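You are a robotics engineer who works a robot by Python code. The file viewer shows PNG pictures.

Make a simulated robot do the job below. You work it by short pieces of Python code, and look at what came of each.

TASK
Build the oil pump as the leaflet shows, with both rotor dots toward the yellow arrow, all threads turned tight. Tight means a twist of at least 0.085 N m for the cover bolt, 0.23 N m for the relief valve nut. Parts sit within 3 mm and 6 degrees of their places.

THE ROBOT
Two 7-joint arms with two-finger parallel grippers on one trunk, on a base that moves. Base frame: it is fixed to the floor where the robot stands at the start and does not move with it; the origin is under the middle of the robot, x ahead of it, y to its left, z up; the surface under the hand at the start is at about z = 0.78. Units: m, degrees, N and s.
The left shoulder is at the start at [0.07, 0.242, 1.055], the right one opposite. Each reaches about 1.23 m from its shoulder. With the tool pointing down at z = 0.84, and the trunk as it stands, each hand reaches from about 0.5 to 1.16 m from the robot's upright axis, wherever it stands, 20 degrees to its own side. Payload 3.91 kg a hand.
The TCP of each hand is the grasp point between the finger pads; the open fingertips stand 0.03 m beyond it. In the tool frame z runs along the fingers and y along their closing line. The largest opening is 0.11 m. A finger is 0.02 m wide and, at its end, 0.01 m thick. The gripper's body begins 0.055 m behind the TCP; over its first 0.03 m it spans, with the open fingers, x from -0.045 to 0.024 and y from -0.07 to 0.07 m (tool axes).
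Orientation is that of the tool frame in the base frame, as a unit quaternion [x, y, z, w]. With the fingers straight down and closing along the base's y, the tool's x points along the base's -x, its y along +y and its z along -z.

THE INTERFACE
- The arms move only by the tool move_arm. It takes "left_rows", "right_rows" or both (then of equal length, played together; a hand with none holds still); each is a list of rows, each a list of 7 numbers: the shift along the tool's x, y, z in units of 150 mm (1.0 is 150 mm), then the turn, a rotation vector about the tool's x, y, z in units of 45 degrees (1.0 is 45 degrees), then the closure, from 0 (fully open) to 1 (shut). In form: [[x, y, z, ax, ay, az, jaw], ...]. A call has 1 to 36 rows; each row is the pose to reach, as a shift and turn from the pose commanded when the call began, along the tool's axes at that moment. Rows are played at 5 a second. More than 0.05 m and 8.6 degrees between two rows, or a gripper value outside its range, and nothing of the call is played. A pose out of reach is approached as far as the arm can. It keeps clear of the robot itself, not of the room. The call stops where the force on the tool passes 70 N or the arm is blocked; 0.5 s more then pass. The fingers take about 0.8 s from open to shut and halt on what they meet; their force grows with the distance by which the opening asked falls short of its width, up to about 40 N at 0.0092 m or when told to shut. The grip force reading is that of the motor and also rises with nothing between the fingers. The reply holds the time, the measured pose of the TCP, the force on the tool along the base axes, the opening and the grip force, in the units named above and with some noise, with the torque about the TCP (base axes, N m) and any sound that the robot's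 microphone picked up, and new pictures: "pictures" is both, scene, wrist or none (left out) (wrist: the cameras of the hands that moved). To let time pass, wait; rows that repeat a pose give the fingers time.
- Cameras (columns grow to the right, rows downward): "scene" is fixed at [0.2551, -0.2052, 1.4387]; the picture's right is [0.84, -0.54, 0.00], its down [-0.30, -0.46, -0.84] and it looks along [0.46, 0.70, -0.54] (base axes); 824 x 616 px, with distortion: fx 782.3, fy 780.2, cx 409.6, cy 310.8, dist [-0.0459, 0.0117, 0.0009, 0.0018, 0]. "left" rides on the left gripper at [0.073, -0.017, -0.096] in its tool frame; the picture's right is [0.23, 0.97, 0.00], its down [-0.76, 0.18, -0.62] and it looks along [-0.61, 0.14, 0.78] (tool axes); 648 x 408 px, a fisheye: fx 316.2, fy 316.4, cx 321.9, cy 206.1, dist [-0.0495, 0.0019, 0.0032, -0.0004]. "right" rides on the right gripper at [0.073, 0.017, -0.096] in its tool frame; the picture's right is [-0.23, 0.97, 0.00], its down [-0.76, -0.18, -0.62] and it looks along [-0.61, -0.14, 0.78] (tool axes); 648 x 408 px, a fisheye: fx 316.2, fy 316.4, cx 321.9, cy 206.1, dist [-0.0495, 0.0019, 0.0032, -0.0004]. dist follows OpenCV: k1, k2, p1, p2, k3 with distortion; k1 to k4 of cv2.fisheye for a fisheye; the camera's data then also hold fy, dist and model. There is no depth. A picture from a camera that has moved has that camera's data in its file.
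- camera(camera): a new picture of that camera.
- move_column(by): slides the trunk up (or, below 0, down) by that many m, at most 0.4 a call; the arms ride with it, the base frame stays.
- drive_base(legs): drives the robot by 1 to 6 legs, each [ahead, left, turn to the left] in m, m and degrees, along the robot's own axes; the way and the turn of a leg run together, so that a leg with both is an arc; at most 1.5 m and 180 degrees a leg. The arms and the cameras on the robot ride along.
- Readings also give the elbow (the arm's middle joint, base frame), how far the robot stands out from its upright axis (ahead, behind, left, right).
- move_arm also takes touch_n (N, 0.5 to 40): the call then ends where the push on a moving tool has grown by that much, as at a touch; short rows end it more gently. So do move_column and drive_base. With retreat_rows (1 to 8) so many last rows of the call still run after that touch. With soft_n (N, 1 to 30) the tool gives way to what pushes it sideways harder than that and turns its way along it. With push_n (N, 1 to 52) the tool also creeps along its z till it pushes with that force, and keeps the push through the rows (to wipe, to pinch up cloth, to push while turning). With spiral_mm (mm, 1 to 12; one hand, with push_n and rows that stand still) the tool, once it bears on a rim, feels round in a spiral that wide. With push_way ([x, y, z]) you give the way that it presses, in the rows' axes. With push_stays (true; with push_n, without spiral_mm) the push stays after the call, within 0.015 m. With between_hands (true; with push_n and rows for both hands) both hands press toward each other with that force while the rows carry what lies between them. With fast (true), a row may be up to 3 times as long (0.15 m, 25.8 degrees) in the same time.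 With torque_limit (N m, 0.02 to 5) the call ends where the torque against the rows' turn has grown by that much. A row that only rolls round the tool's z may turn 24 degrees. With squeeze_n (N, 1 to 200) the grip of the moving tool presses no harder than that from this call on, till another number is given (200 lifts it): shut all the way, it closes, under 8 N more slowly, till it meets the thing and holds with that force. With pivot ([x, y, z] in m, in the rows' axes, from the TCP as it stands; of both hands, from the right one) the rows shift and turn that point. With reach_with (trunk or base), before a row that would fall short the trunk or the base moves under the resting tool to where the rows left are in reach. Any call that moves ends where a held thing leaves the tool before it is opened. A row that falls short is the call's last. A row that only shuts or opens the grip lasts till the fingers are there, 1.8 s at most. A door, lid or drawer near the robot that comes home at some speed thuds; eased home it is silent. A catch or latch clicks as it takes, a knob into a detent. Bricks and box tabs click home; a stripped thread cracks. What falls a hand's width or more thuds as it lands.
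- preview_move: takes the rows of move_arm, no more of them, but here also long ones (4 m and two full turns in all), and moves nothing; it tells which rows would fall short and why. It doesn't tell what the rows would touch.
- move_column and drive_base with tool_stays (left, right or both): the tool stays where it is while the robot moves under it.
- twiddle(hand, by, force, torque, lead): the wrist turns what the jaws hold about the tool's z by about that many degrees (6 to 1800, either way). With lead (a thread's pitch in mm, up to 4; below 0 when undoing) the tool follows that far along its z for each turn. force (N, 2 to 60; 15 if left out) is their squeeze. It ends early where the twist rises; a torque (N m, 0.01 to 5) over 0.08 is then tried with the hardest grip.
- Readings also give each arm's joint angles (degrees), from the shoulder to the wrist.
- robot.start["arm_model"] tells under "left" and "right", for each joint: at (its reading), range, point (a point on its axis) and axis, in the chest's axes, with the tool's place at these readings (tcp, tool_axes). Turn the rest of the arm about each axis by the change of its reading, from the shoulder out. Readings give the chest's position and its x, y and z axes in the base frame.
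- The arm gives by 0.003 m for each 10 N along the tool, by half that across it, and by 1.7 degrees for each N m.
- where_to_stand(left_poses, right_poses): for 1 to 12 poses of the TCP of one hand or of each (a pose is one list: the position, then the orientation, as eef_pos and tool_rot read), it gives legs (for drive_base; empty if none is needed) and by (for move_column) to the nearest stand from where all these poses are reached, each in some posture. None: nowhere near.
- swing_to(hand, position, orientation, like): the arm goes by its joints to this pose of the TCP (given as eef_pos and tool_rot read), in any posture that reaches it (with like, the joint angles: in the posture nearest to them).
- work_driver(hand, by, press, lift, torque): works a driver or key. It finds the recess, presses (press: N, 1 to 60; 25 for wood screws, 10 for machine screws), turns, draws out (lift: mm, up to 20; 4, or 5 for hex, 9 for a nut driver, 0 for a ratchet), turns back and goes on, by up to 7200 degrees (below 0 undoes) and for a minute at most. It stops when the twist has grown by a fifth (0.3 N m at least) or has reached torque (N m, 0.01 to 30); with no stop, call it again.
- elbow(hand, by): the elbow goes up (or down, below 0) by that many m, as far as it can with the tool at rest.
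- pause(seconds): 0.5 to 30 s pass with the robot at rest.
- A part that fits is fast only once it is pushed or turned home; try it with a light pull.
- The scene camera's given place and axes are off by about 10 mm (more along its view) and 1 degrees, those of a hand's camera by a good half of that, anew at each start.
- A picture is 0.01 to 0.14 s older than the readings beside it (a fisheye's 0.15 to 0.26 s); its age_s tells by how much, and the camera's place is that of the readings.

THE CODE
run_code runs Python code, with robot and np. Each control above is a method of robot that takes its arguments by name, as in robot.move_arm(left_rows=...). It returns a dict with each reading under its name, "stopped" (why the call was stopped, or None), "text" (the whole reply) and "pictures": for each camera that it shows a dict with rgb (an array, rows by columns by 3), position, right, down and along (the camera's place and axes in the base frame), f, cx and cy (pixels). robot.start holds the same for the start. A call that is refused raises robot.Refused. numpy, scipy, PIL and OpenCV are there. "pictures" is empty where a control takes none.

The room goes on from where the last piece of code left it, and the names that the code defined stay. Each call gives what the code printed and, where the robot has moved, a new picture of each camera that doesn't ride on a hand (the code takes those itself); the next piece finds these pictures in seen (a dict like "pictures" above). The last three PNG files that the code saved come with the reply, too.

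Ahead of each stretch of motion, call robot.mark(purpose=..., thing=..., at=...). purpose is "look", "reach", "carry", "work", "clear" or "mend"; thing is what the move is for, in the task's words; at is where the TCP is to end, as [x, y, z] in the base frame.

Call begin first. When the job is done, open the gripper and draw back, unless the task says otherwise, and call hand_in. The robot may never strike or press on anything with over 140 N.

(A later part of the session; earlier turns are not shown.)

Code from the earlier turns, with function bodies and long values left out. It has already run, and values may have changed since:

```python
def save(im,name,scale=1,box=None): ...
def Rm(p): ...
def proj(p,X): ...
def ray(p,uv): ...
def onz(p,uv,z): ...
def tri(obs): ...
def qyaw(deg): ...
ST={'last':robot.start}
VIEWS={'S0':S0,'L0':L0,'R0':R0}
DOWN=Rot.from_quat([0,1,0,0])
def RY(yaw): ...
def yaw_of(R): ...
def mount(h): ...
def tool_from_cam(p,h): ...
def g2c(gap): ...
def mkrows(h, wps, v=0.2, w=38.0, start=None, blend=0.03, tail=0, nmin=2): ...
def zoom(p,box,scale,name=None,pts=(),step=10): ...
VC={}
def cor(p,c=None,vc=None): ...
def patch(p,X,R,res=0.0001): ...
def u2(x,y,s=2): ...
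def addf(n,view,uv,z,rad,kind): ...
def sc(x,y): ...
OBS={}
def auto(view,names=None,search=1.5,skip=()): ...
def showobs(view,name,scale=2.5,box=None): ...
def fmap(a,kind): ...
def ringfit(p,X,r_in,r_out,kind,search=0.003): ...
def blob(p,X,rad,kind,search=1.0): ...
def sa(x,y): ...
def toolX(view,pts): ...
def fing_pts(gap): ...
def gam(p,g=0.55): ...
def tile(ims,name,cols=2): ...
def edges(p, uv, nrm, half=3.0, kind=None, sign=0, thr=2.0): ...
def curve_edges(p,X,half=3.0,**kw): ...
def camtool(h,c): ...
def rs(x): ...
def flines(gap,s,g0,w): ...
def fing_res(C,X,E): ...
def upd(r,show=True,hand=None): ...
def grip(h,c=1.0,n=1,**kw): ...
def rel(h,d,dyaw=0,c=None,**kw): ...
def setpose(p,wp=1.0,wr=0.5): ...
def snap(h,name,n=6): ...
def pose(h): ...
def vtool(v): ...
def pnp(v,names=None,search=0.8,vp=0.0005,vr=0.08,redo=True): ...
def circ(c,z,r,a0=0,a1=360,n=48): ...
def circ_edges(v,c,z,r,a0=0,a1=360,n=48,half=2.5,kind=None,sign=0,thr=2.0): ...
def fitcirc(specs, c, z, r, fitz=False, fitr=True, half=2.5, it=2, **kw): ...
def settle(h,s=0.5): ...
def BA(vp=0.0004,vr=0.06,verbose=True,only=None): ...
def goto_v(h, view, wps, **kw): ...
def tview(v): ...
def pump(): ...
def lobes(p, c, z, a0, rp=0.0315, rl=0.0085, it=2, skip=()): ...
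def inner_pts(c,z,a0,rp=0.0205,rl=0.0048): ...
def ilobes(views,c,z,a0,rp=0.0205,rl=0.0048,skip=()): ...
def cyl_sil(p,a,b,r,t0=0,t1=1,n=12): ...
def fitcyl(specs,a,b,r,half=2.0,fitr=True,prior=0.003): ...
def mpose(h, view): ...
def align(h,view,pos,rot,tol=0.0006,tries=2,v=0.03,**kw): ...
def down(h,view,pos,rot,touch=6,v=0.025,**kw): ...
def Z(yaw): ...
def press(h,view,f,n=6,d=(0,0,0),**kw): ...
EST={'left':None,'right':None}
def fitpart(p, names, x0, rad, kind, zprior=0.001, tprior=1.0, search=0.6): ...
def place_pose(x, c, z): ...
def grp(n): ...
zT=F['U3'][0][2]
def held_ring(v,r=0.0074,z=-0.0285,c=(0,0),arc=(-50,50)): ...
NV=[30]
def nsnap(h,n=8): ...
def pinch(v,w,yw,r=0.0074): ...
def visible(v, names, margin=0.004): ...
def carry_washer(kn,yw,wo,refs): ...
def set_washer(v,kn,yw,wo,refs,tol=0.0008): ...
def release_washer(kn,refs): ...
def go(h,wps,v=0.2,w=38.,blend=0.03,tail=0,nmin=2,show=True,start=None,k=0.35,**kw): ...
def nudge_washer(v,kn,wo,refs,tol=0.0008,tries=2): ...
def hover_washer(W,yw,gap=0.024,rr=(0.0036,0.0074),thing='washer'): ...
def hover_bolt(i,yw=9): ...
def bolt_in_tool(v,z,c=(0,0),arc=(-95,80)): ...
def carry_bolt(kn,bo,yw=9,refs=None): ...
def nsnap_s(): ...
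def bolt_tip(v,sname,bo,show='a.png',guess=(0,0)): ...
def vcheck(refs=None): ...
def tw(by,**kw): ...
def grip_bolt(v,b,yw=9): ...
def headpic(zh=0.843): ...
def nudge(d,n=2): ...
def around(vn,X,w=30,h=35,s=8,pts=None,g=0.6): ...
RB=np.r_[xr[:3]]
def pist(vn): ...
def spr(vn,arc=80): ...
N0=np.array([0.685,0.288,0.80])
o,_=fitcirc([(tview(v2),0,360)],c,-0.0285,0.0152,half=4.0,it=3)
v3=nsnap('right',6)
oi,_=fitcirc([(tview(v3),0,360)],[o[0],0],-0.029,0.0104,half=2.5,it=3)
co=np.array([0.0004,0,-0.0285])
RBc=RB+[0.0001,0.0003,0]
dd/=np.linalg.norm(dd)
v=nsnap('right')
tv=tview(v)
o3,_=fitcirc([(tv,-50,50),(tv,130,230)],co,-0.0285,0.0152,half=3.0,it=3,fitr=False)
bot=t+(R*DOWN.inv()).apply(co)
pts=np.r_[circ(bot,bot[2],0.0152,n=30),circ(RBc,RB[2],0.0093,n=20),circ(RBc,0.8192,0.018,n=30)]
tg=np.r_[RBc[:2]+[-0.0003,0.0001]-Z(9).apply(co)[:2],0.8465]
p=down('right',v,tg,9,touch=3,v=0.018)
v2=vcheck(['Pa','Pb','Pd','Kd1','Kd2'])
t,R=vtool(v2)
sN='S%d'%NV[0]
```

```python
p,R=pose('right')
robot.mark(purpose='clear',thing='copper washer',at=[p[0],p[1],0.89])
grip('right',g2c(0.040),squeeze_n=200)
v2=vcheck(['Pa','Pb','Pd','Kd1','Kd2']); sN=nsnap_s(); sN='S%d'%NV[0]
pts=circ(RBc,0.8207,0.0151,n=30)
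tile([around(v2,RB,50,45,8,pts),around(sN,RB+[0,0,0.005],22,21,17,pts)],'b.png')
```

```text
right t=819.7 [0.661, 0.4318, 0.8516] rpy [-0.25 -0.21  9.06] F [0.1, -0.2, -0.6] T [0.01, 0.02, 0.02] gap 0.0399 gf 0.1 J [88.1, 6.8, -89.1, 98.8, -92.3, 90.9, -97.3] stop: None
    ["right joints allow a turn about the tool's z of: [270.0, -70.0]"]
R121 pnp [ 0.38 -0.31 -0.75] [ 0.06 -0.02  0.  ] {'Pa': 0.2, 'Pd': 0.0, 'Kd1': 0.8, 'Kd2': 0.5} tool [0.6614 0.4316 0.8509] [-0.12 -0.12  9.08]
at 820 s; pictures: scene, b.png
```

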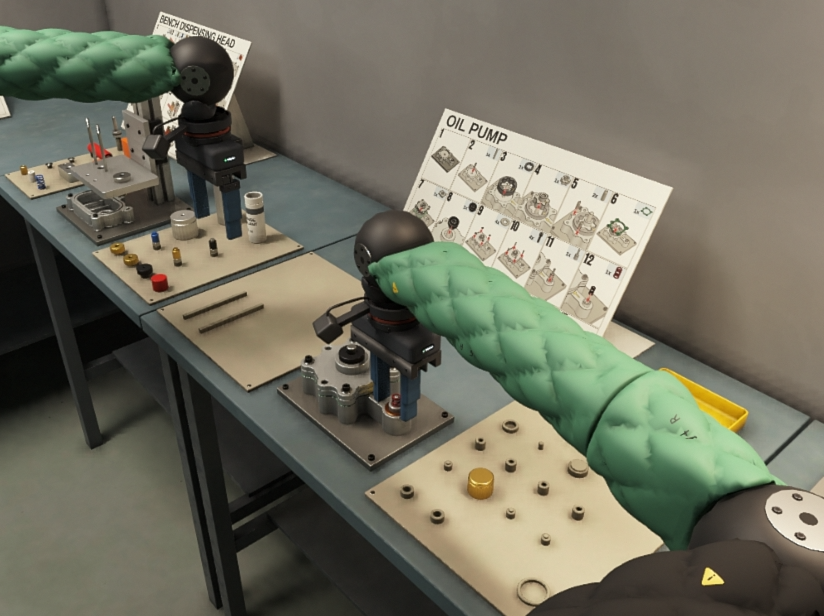

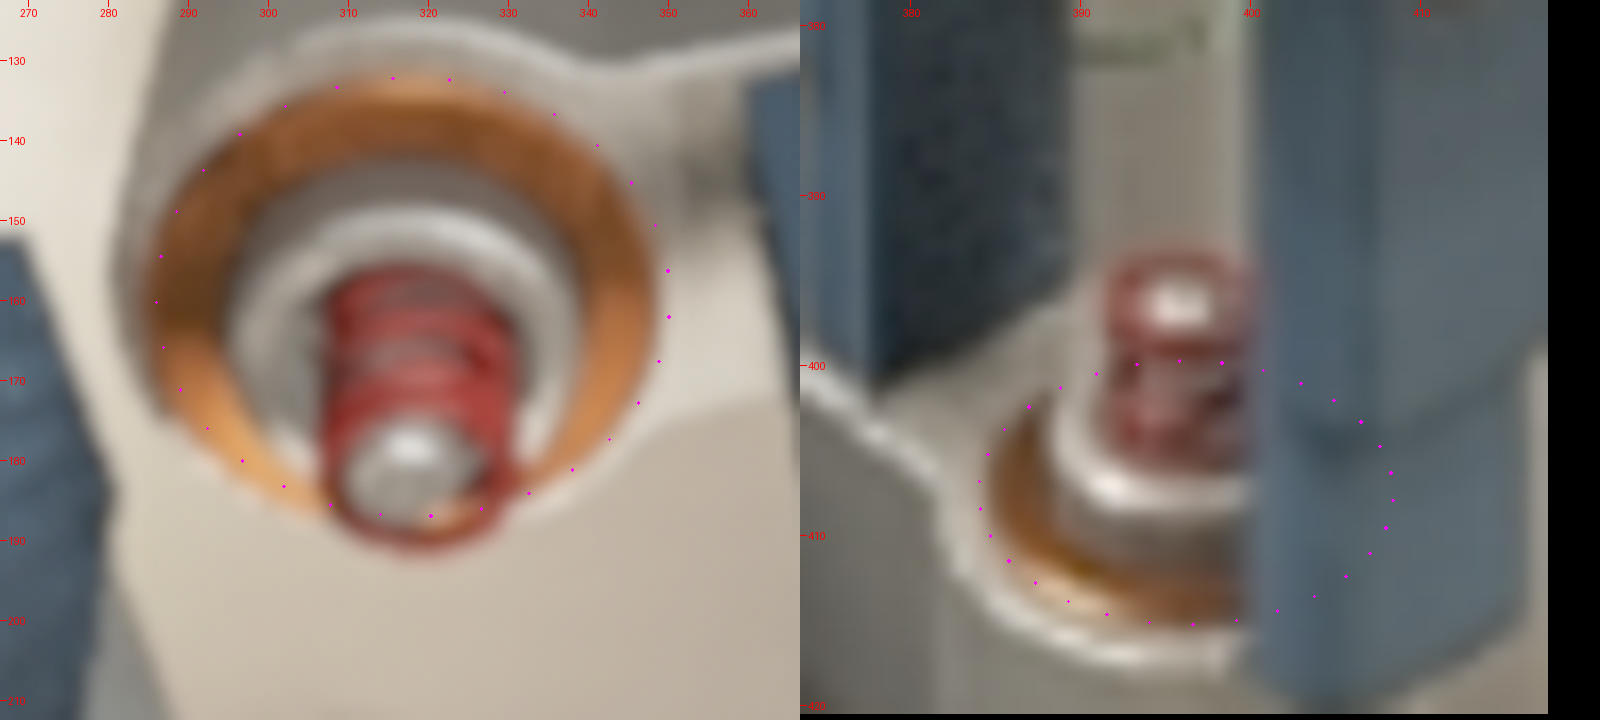

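```python
nt=tri([(cor('S1'),(480.6,475.2)),(cor('R97'),(139.7,168.5)),(cor('R77'),(397,25.5))]); print(nt)
xn,_=fitcirc([('R97',0,360),('R77',0,360),('S1',-40,150)],nt[0],nt[0][2],0.013,fitz=True,half=2.0)
NT=nt[0].copy()
xg,_=fitcirc([(sN,170,310)],NT,zT+0.0005,0.0145,half=2.5)
pts=np.r_[circ(xn,xn[2],xn[3],n=24),circ(xn,zT,0.0143,n=24),circ(xn,xn[2]-0.005,0.0143,n=24)]
tile([around('R77',N0,45,40,6,pts),around(sN,N0,22,20,12,pts),around('R97',N0,45,40,6,pts),around('R68',N0,45,40,6,pts),around(v2,N0,45,40,6,pts),around('R85',N0,45,40,6,pts)],'a.png',3)
tile([zoom(VIEWS['S103' if 'S103' in VIEWS else sN],(375,235,500,335),8,None,[])],'b.png',1)
```

```text
(array([0.68686179, 0.28923338, 0.80973575]), [array([0. , 0.2]), array([-0.2,  0. ]), array([0.7, 0.2])])
circle [0.68709 0.28928 0.8097  0.01295] n 126 mad mm 0.264
circle [0.68668 0.28874 0.78696 0.0144 ] n 23 mad mm 0.135
at 820 s; pictures: a.png, b.png
```

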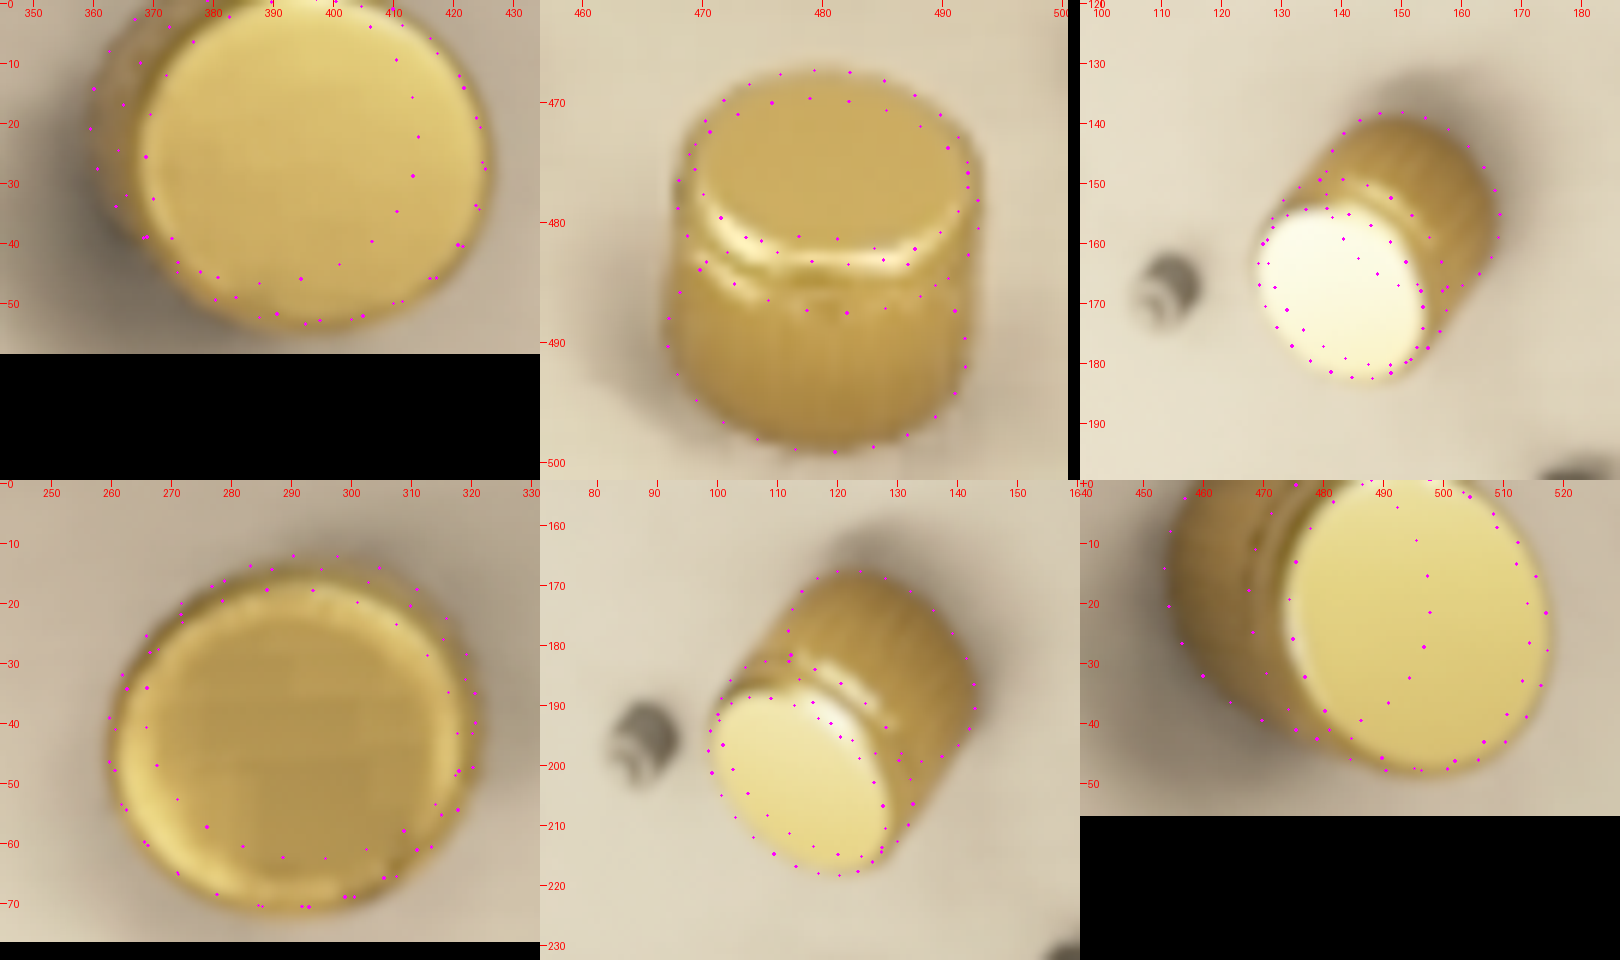

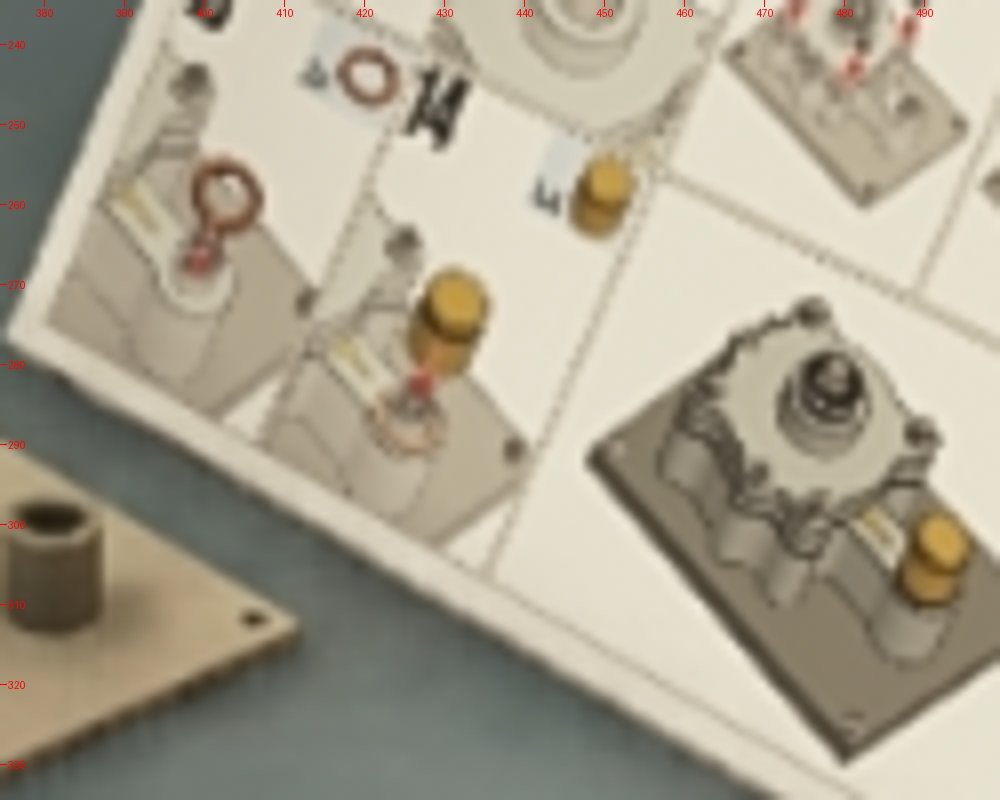

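```python
NT=np.array([0.6869,0.2892,0.8097])
robot.mark(purpose='reach',thing='relief valve nut',at=[NT[0],NT[1],0.8235])
p,R=pose('right'); dd=p[:2]-NT[:2]; dd/=np.linalg.norm(dd)
go('right',[(np.r_[p[:2],0.892],9),(np.r_[NT[:2]+0.010*dd,0.882],9,g2c(0.042)),(np.r_[NT[:2],0.848],9,g2c(0.042))],v=0.16,blend=0.014,show=False)
settle('right',0.5); v=nsnap('right'); VC[v]=np.zeros(6); sN=nsnap_s(); sN='S%d'%NV[0]
try: pnp(v,visible(v,['Pd','Pa']),vp=0.0007)
except Exception as e: VC[v]=np.zeros(6)
xa,_=fitcirc([(v,115,265)],NT,zT+0.0005,0.0143,half=3.5,it=3,fitr=False)
xb,_=fitcirc([(v,-60,80)],NT,NT[2]-0.0008,0.014,half=3.5,it=3,fitr=False)
pts=np.r_[circ(xa,xa[2],xa[3],90,270,n=16),circ(xb,xb[2],xb[3],n=30)]
print(mpose('right',v)[0],'meas-cmd',np.round((pose('right')[0]-EST['right'][0])*1e3,1))
tile([around(v,NT-[0,0,0.01],48,48,7,pts),around(sN,RB+[0,0,0.005],20,20,17,circ(RBc,0.8207,0.0151,n=30))],'c.png',2)
```

```text
settled right [0.6877 0.2885 0.8474] [-0.23 -0.18  8.65] F [0.3, 0.8, 0.5] T [0.01, 0.0, 0.01] gap 0.0408 0.1
R123 pnp [-0.46  0.64  0.16] [0.03 0.01 0.03] {'Pd': 0.1} tool [0.6872 0.2893 0.8475] [-0.2  -0.17  8.68]
circle [0.68682 0.2892  0.78696 0.0143 ] n 24 mad mm 0.120
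circle [0.68635 0.28982 0.8089  0.014  ] n 23 mad mm 0.152
[0.68717259 0.28925723 0.84753289] meas-cmd [ 0.8 -0.7 -0.6]
at 822 s; pictures: scene, c.png
```

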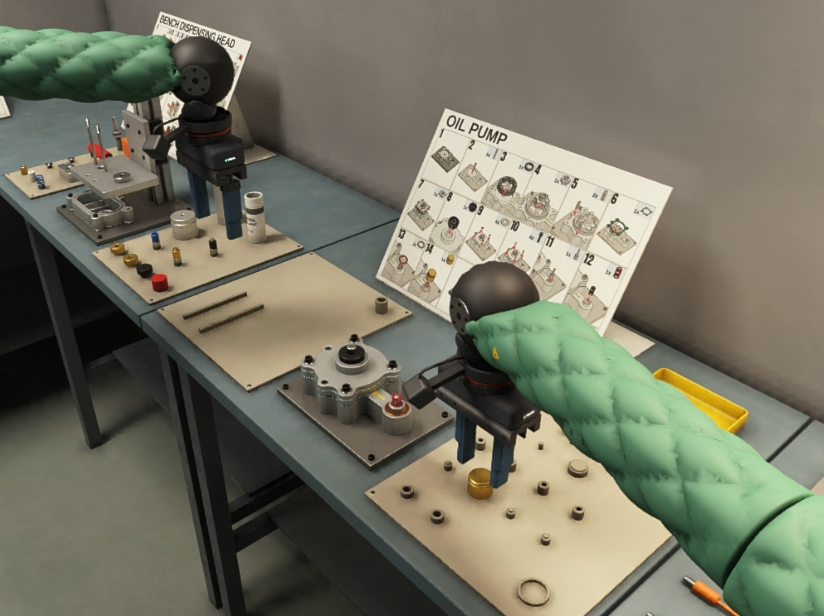

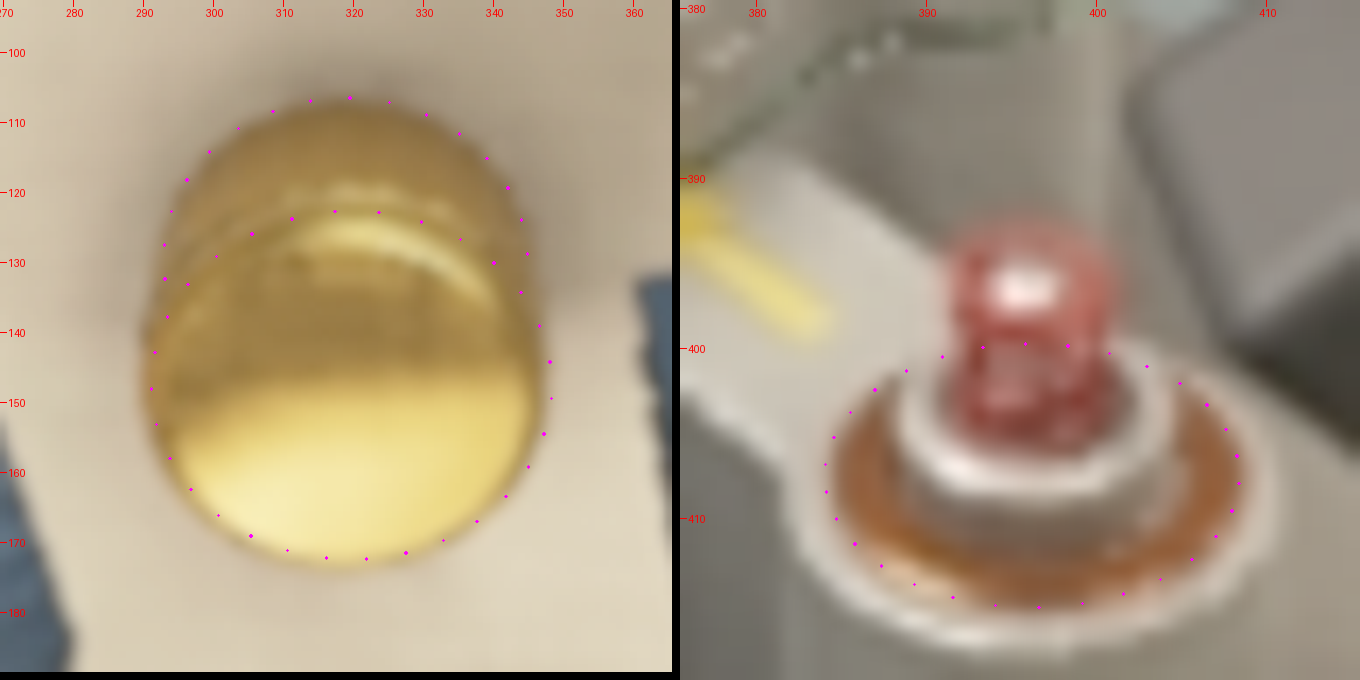

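```python
tg=np.array([0.6868,0.2892,0.8245]); vP=v
go('right',[(tg,9,g2c(0.038))],v=0.04,tail=3,start=mpose('right',v),show=False,squeeze_n=200)
def nut(vn,arc=65):
    p,R=mpose('right',vP); tv=tview(vn)
    x,_=fitcirc([(tv,180-arc,180+arc)],Z(-9).apply(tg-p),zT+0.0005-p[2],0.0143,fitr=False,half=3.5,it=3)
    y,_=fitcirc([(tv,-50,50)],x,NT[2]-0.001-p[2],0.0141,fitr=False,half=2.5,it=2)
    pts=np.r_[circ(y,y[2],0.0141,n=30),circ(x,x[2],0.0143,90,270,n=16)]
    return x,p,zoom(gam(VIEWS[vn],0.6),(265,110,375,215),7,None,proj(tv,pts))
v2=nsnap('right',6); x,p,im=nut(v2); print('z err',p[2]-tg[2],ST['last']['right_ft_force'],'meas-cmd',np.round((pose('right')[0]-EST['right'][0])*1e3,1)); tile([im],'a.png',1)
```

```text
circle [ 0.00063  0.00023 -0.03724  0.0143 ] n 20 mad mm 0.107
circle [ 0.00048  0.00109 -0.01551  0.0141 ] n 16 mad mm 0.170
z err -0.00029391711732096315 [-0.4, -0.2, 0.4] meas-cmd [-0.9  0.2 -0.3]
at 824 s; pictures: scene, a.png
```

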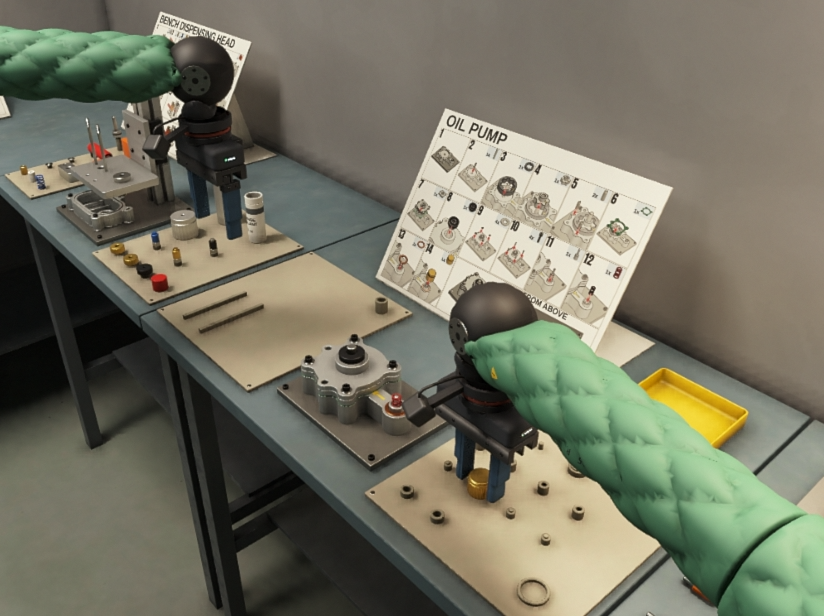

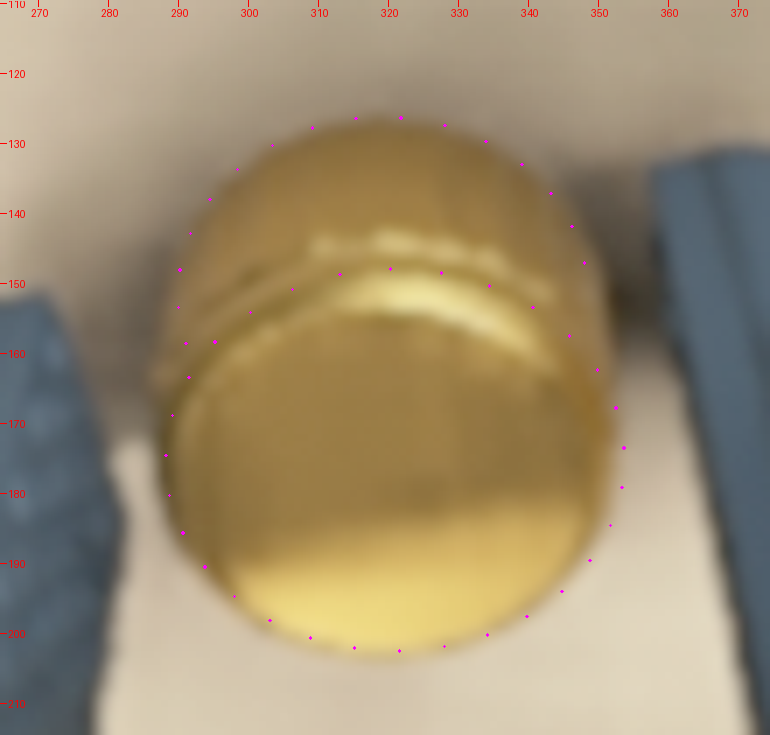

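```python
grip('right',1.0,squeeze_n=20)
v3=nsnap('right',6); x,p,im=nut(v3,55)
no=np.array([x[0],0,zT-p[2]]); print(no)
if 0.026<ST['last']['right_finger_gap']<0.031 and abs(x[0])<0.002:
    tg=np.r_[RBc[:2]-Z(9).apply(no)[:2],0.834-no[2]]
    robot.mark(purpose='carry',thing='relief valve nut',at=[tg[0],tg[1],0.864])
    p,R=pose('right'); dd=p[:2]-RB[:2]; dd/=np.linalg.norm(dd)
    tgh=tg+[0,0,0.008]
    go('right',[(np.r_[p[:2],0.885],9),(np.r_[tg[:2]+0.003*dd,0.90],9),(tgh,9)],v=0.13,blend=0.013,show=False)
    settle('right',0.5); v=nsnap('right'); t,R=pnp(v,visible(v,['Pa','Pb','Pd','Kd1','Kd2']),vp=0.001); print('off mm',np.round((t-tgh)*1e3,1),'meas-cmd',np.round((pose('right')[0]-EST['right'][0])*1e3,1))
    tv=tview(v); sN=nsnap_s(); sN='S%d'%NV[0]
    x,_=fitcirc([(tv,125,235)],no,no[2]+0.0005,0.0143,fitr=False,half=2.5,it=2)
    xb,_=fitcirc([(v,120,245)],RB,0.8192,0.018,half=2.5,fitr=False)
    bot=t+(R*DOWN.inv()).apply(np.r_[x[:2],no[2]])
    pts=np.r_[circ(bot,bot[2],0.0143,n=30),circ(RBc,RB[2],0.0093,n=20),circ(RBc,0.8192,0.018,n=30)]
    tile([around(v,RB+[0,0,0.015],50,50,7,pts),around(sN,RB+[0,0,0.018],22,23,15,pts)],'b.png'); print('nut off',np.round((bot-RBc)*1e3,1))
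else: tile([im],'b.png',1)
```

```text
right t=825.0 [0.6866, 0.2888, 0.8241] rpy [ 0.23 -0.02  8.95] F [0.4, -0.4, 0.5] T [0.03, -0.02, -0.03] gap 0.0283 gf 19.1 J [85.9, 21.7, -89.5, 107.6, -94.4, 89.6, -103.1] stop: None
    ["right joints allow a turn about the tool's z of: [280.0, -60.0]"]
circle [ 0.0005   0.00001 -0.03745  0.0143 ] n 18 mad mm 0.066
circle [ 0.00061  0.00065 -0.01572  0.0141 ] n 15 mad mm 0.185
[ 0.00049932  0.         -0.03795493]
settled right [0.6629 0.4312 0.8794] [0.08 0.13 8.83] F [0.5, 0.1, -1.2] T [0.02, 0.01, -0.01] gap 0.0282 19.0
R127 pnp [-0.45 -0.67 -0.22] [ 0.03 -0.02  0.04] {'Pa': 0.2, 'Kd1': 0.8, 'Kd2': 0.5} tool [0.6625 0.4307 0.8792] [0.11 0.1  8.87]
off mm [ 0.4 -0.6 -0.8] meas-cmd [ 0.8 -0.1 -0.6]
circle [ 0.00059 -0.00003 -0.03745  0.0143 ] n 15 mad mm 0.131
circle [0.66265 0.43183 0.8192  0.018  ] n 17 mad mm 0.049
nut off [ 0.4 -0.6 14.1]
at 828 s; pictures: scene, b.png
```

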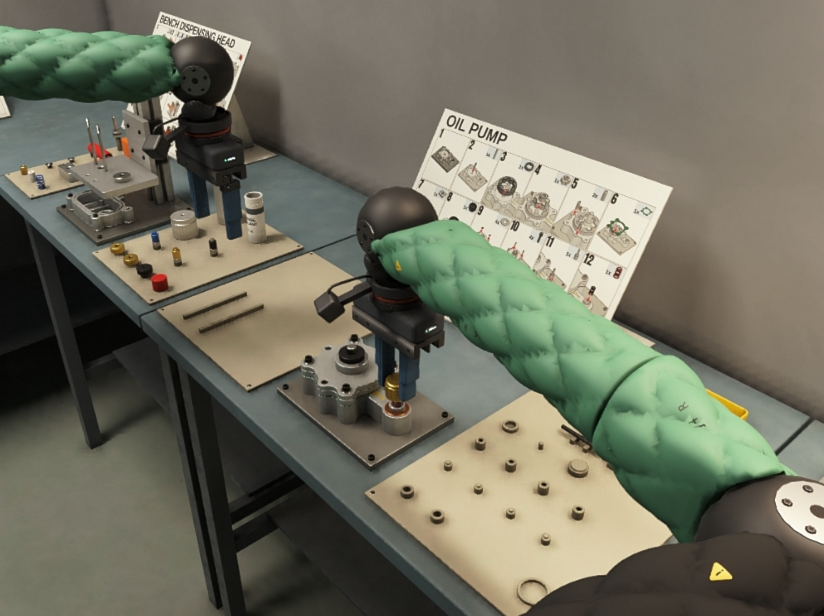

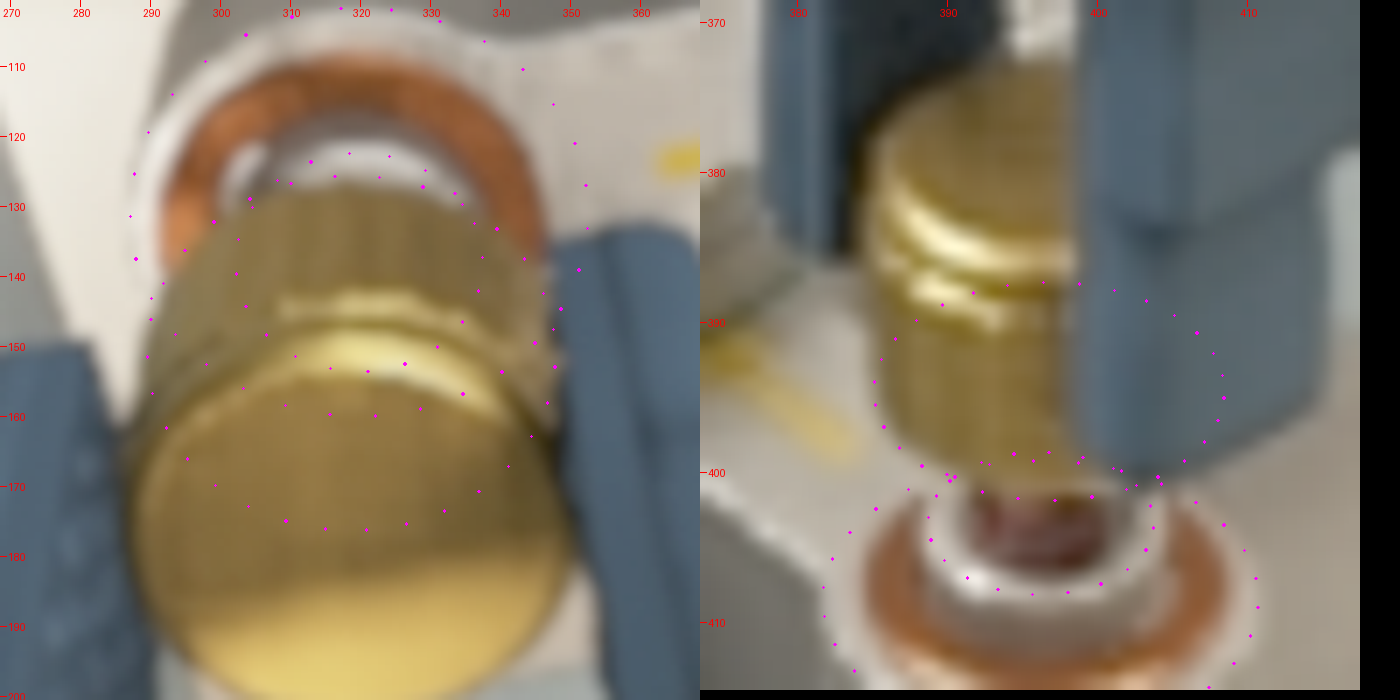

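```python
tg=np.r_[RBc[:2]+[-0.0002,0.0001]-Z(9).apply(no)[:2],0.858]
p=down('right',v,tg,9,touch=4,v=0.018)
v2=vcheck(['Pa','Pb','Pd','Kd1','Kd2']); t,R=vtool(v2); print('nut bottom z',t[2]+no[2],'off',np.round((t-tg)*1e3,1))
sN=nsnap_s(); sN='S%d'%NV[0]
tile([around(v2,RB+[0,0,0.01],50,50,7),around(sN,RB+[0,0,0.008],22,23,15)],'a.png')
```

```text
down to [0.6614 0.4303 0.8659] [-0.09  0.08  8.85] F [-2.0, -0.4, -1.1] T [0.06, 0.03, -0.01] gap 0.0282 | stopped in row 7 (right hand): the force on the tool changed by as much as  []
R129 pnp [-0.38 -0.17 -0.71] [ 0.04 -0.01  0.02] {'Pa': 0.2, 'Kd1': 0.9, 'Kd2': 0.5} tool [0.6615 0.4308 0.8654] [-0.07  0.08  8.84]
nut bottom z 0.8274002985653236 off [-0.4 -0.6  7.4]
at 830 s; pictures: scene, a.png
```

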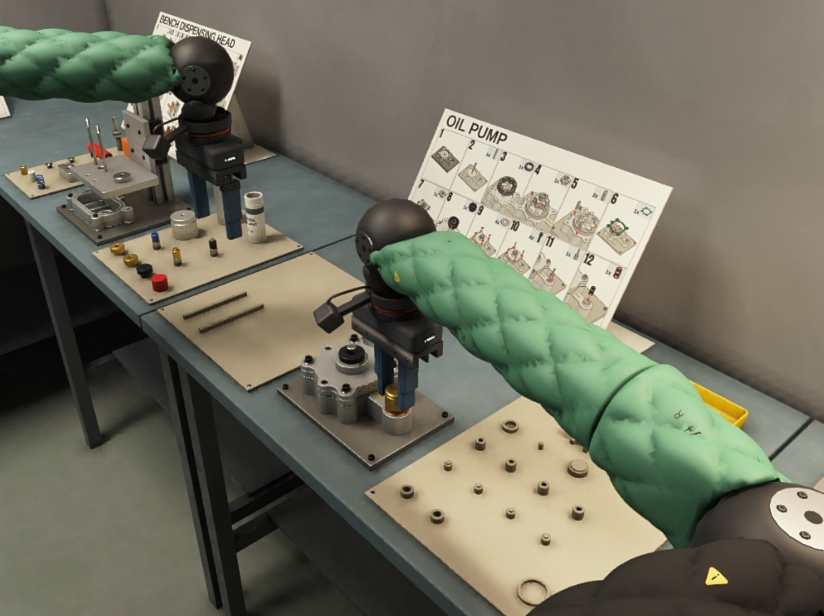

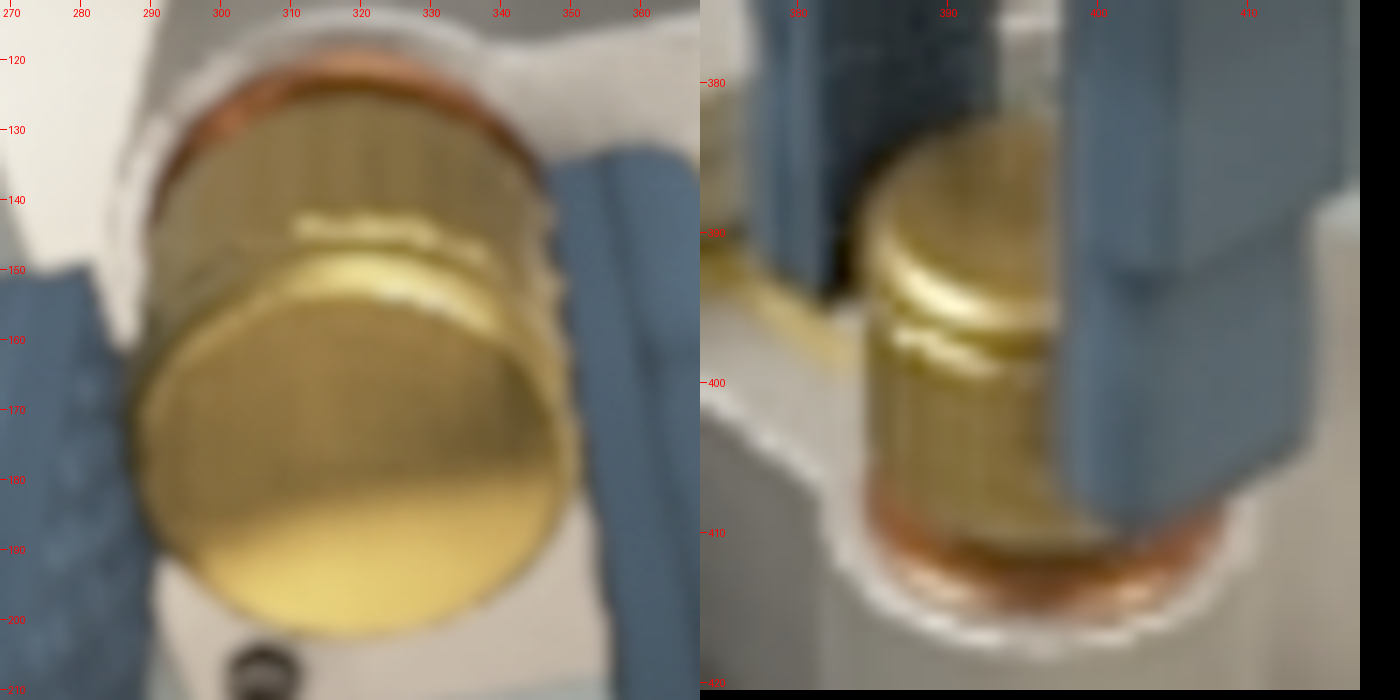

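```python
robot.mark(purpose='work',thing='relief valve nut',at=[RBc[0],RBc[1],0.859])
r=tw(430,force=20,torque=0.29,lead=1.5)
def nutpic(name='b.png'):
    v2=nsnap('right',6); VC[v2]=np.zeros(6)
    try: pnp(v2,visible(v2,['Pa','Pb','Pc','Pd','Kd1','Kd2']),vp=0.001)
    except Exception: VC[v2]=np.zeros(6)
    nsnap_s(); sN='S%d'%NV[0]
    yw=(vtool(v2)[1]*DOWN.inv()).as_euler('xyz',degrees=True)[2]
    x,_=fitcirc([(v2,yw-55,yw+55)],RBc,0.847,0.0141,fitr=False,half=6,it=3)
    pts=np.r_[circ(RBc,0.8207,0.0143,n=24),circ(RBc,0.8429,0.0141,n=24)]
    tile([around(v2,RB+[0,0,0.008],50,50,7,pts),around(sN,RB+[0,0,0.008],22,23,15,pts)],name); return v2,sN
v2,sN=nutpic()
```

```text
t 848.6 pos [0.6626, 0.4322, 0.864] [ -0.   -0.2 118.6] F [-0.5, 0.0, -0.8] T [-0.01, -0.03, 0.03] gap 0.0441 stopped None
['fingers rolled: 430.0', 'strokes: 3']
R131 pnp [ 0.16 -0.22  0.07] [-0.01  0.01 -0.05] {'Pa': 0.3, 'Pd': 0.3} tool [0.6628 0.4319 0.864 ] [ -0.    -0.17 118.54]
circle [0.66286 0.43101 0.847   0.0141 ] n 18 mad mm 0.216
at 849 s; pictures: scene, b.png
```

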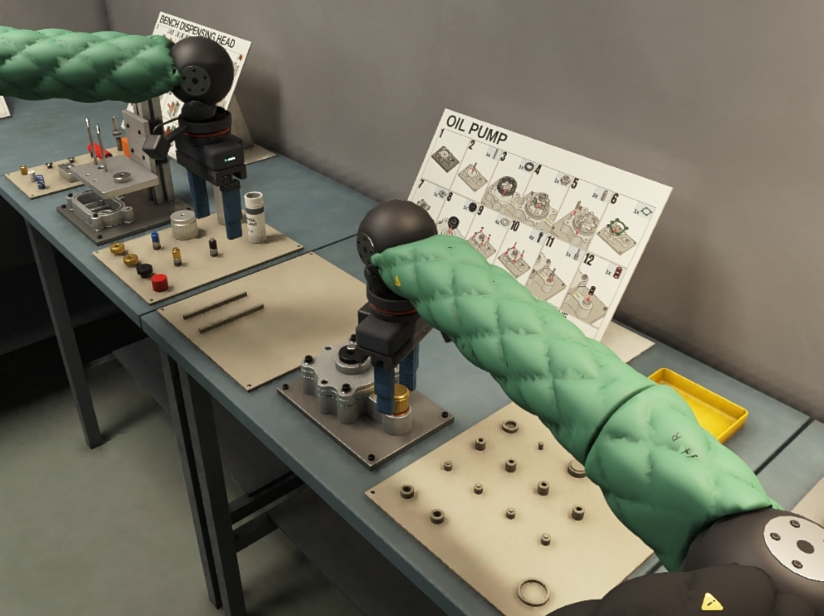

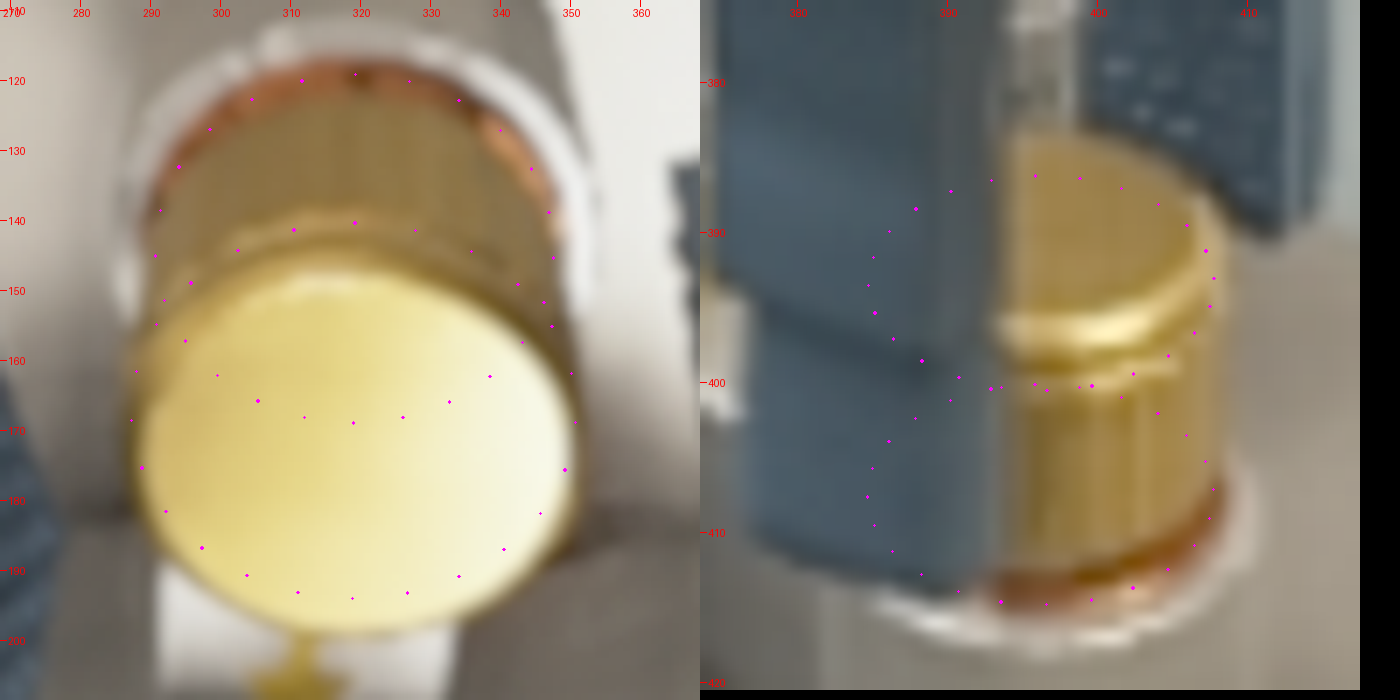

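```python
r=tw(1440,force=20,torque=0.29,lead=1.5)
v2,sN=nutpic('a.png')
```

```text
t 920.5 pos [0.6624, 0.4294, 0.8628] [ -0.5   0.1 -24.4] F [-0.2, 0.0, -0.2] T [0.02, -0.01, 0.01] gap 0.0436 stopped the twist at the wrist rose to the torque asked for
['fingers rolled: 800.0', 'strokes: 8', 'stopped: the twist at the wrist rose to the torque asked for']
R133 pnp [ 0.08 -0.19 -5.1 ] [-0.06  0.05  0.12] {'Pa': 0.4, 'Pc': 7.9} tool [0.6625 0.4293 0.8576] [ -0.56   0.17 -24.15]
circle [0.66408 0.43426 0.847   0.0141 ] n 4 mad mm 0.111
at 921 s; pictures: scene, a.png
```

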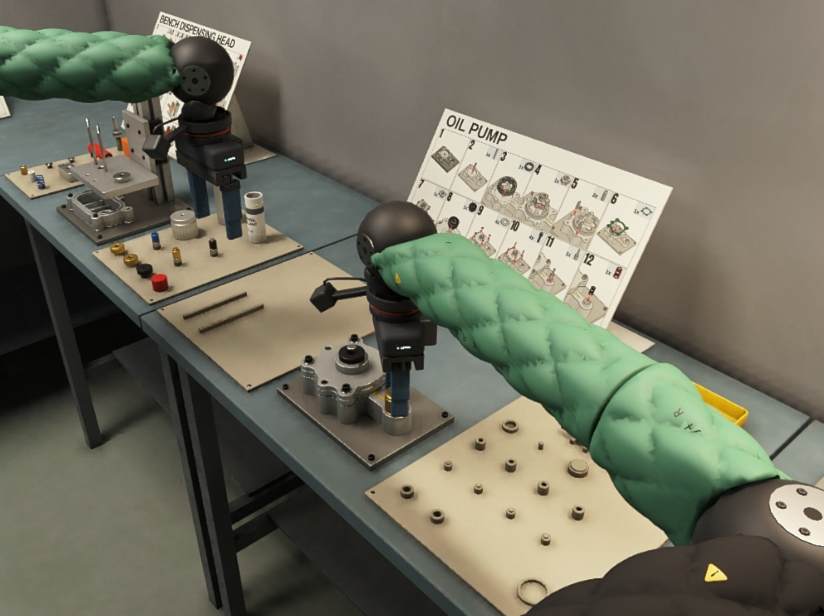

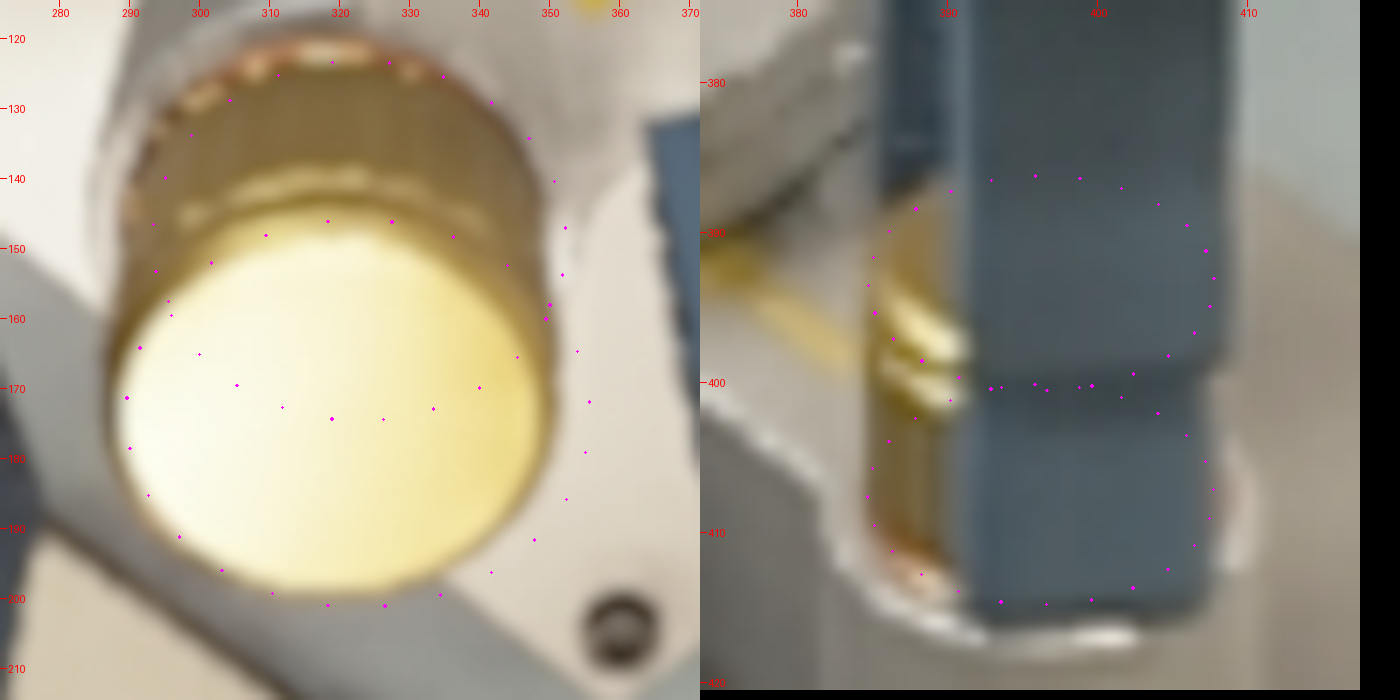

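```python
for k in list(OBS):
    if k[0]==v2: OBS.pop(k)
VC[v2]=np.zeros(6)
print(visible(v2,['Pa','Pb','Pd','Kd1','Kd2']))
pnp(v2,['Pa','Pd','Kd2','Kd1'],vp=0.0007)
yw=-24.3
xb,_=fitcirc([(v2,yw+150,yw+250)],RB,0.8192,0.018,half=3,fitr=False)
for zz in (0.8429,0.8445):
    x,_=fitcirc([(v2,yw-75,yw+60)],RBc,zz,0.0141,fitr=False,half=4,it=3)
pts=np.r_[circ(RBc,0.8207,0.0143,n=24),circ(RBc,0.8429,0.0141,n=24),circ(RBc,0.8192,0.018,n=30)]
tile([around(v2,RB+[0,0,0.008],50,50,7,pts),around(sN,RB+[0,0,0.008],22,23,15,pts)],'b.png'); save(VIEWS[v2],'c.png')
```

```text
['Pa', 'Pb', 'Kd1', 'Kd2']
R133 pnp [ 0.24  1.37 -0.88] [0.07 0.   0.01] {'Pa': 0.2, 'Pd': 0.1} tool [0.6626 0.4309 0.8617] [ -0.42   0.18 -24.26]
circle [0.66237 0.43113 0.8192  0.018  ] n 14 mad mm 0.124
circle [0.66342 0.43088 0.8429  0.0141 ] n 20 mad mm 0.114
circle [0.66235 0.43165 0.8445  0.0141 ] n 21 mad mm 0.141
at 921 s; pictures: b.png, c.png
```

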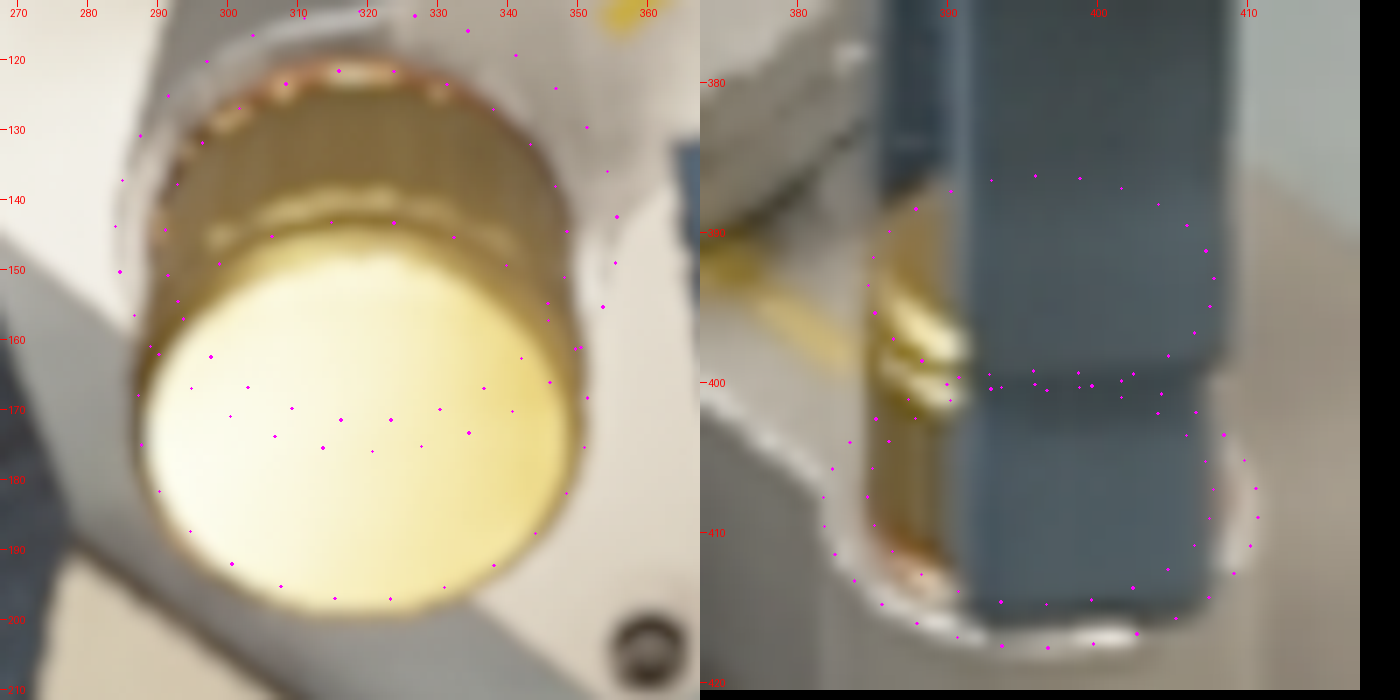

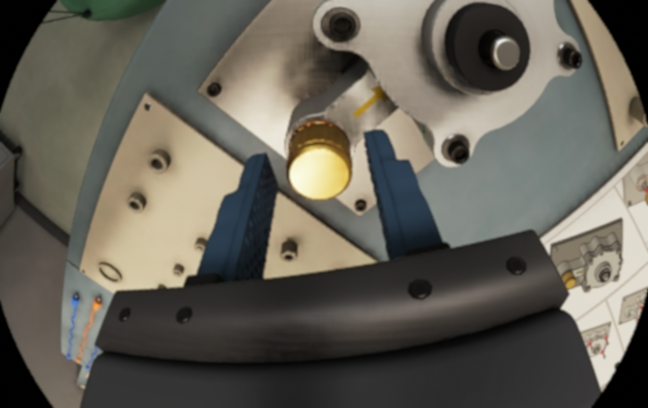

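```python
end=np.array([0.60,0.41,0.985])
robot.mark(purpose='clear',thing='relief valve nut',at=[float(a) for a in end])
p,R=pose('right')
go('right',[(np.r_[p[:2],0.915],R,g2c(0.052)),(end,0,g2c(0.08))],v=0.15,blend=0.025,show=False,squeeze_n=200)
settle('right',0.5); vE=nsnap('right',6); VC[vE]=np.zeros(6); nsnap_s(); sE='S%d'%NV[0]
try: pnp(vE,visible(vE,['Pa','Pb','Pd','Kd1','Kd2']),vp=0.001)
except Exception as e: print(e)
C0=np.array([0.655,0.495,0.83])
tile([around(vE,C0,100,75,4.2,g=0.8),around(sE,C0-[0,0.01,0.01],75,56,5.6,g=0.8)],'a.png')
pts=np.r_[circ(RBc,0.8212,0.0151,n=24),circ(RBc,0.8444,0.0141,n=24),circ(RBc,0.8192,0.018,n=30)]
tile([around(sE,RB+[0,0,0.003],19,21,16),around(sE,RB+[0,0,0.003],19,21,16,pts),around('S124' if 'S124' in VIEWS else sE,RB+[0,0,0.003],19,21,16,pts)],'b.png',3)
```

```text
settled right [0.6016 0.4129 0.9852] [ 0.2  -0.26  0.4 ] F [-0.7, -0.2, 0.3] T [-0.01, 0.0, 0.0] gap 0.0797 0.0
R135 pnp [ 0.2  -0.39 -1.21] [-0.02  0.01  0.04] {'Pa': 0.2, 'Pb': 0.1, 'Pd': 0.1, 'Kd1': 0.2, 'Kd2': 0.1} tool [0.6018 0.4125 0.9839] [ 0.18 -0.25  0.44]
at 923 s; pictures: scene, a.png, b.png
```

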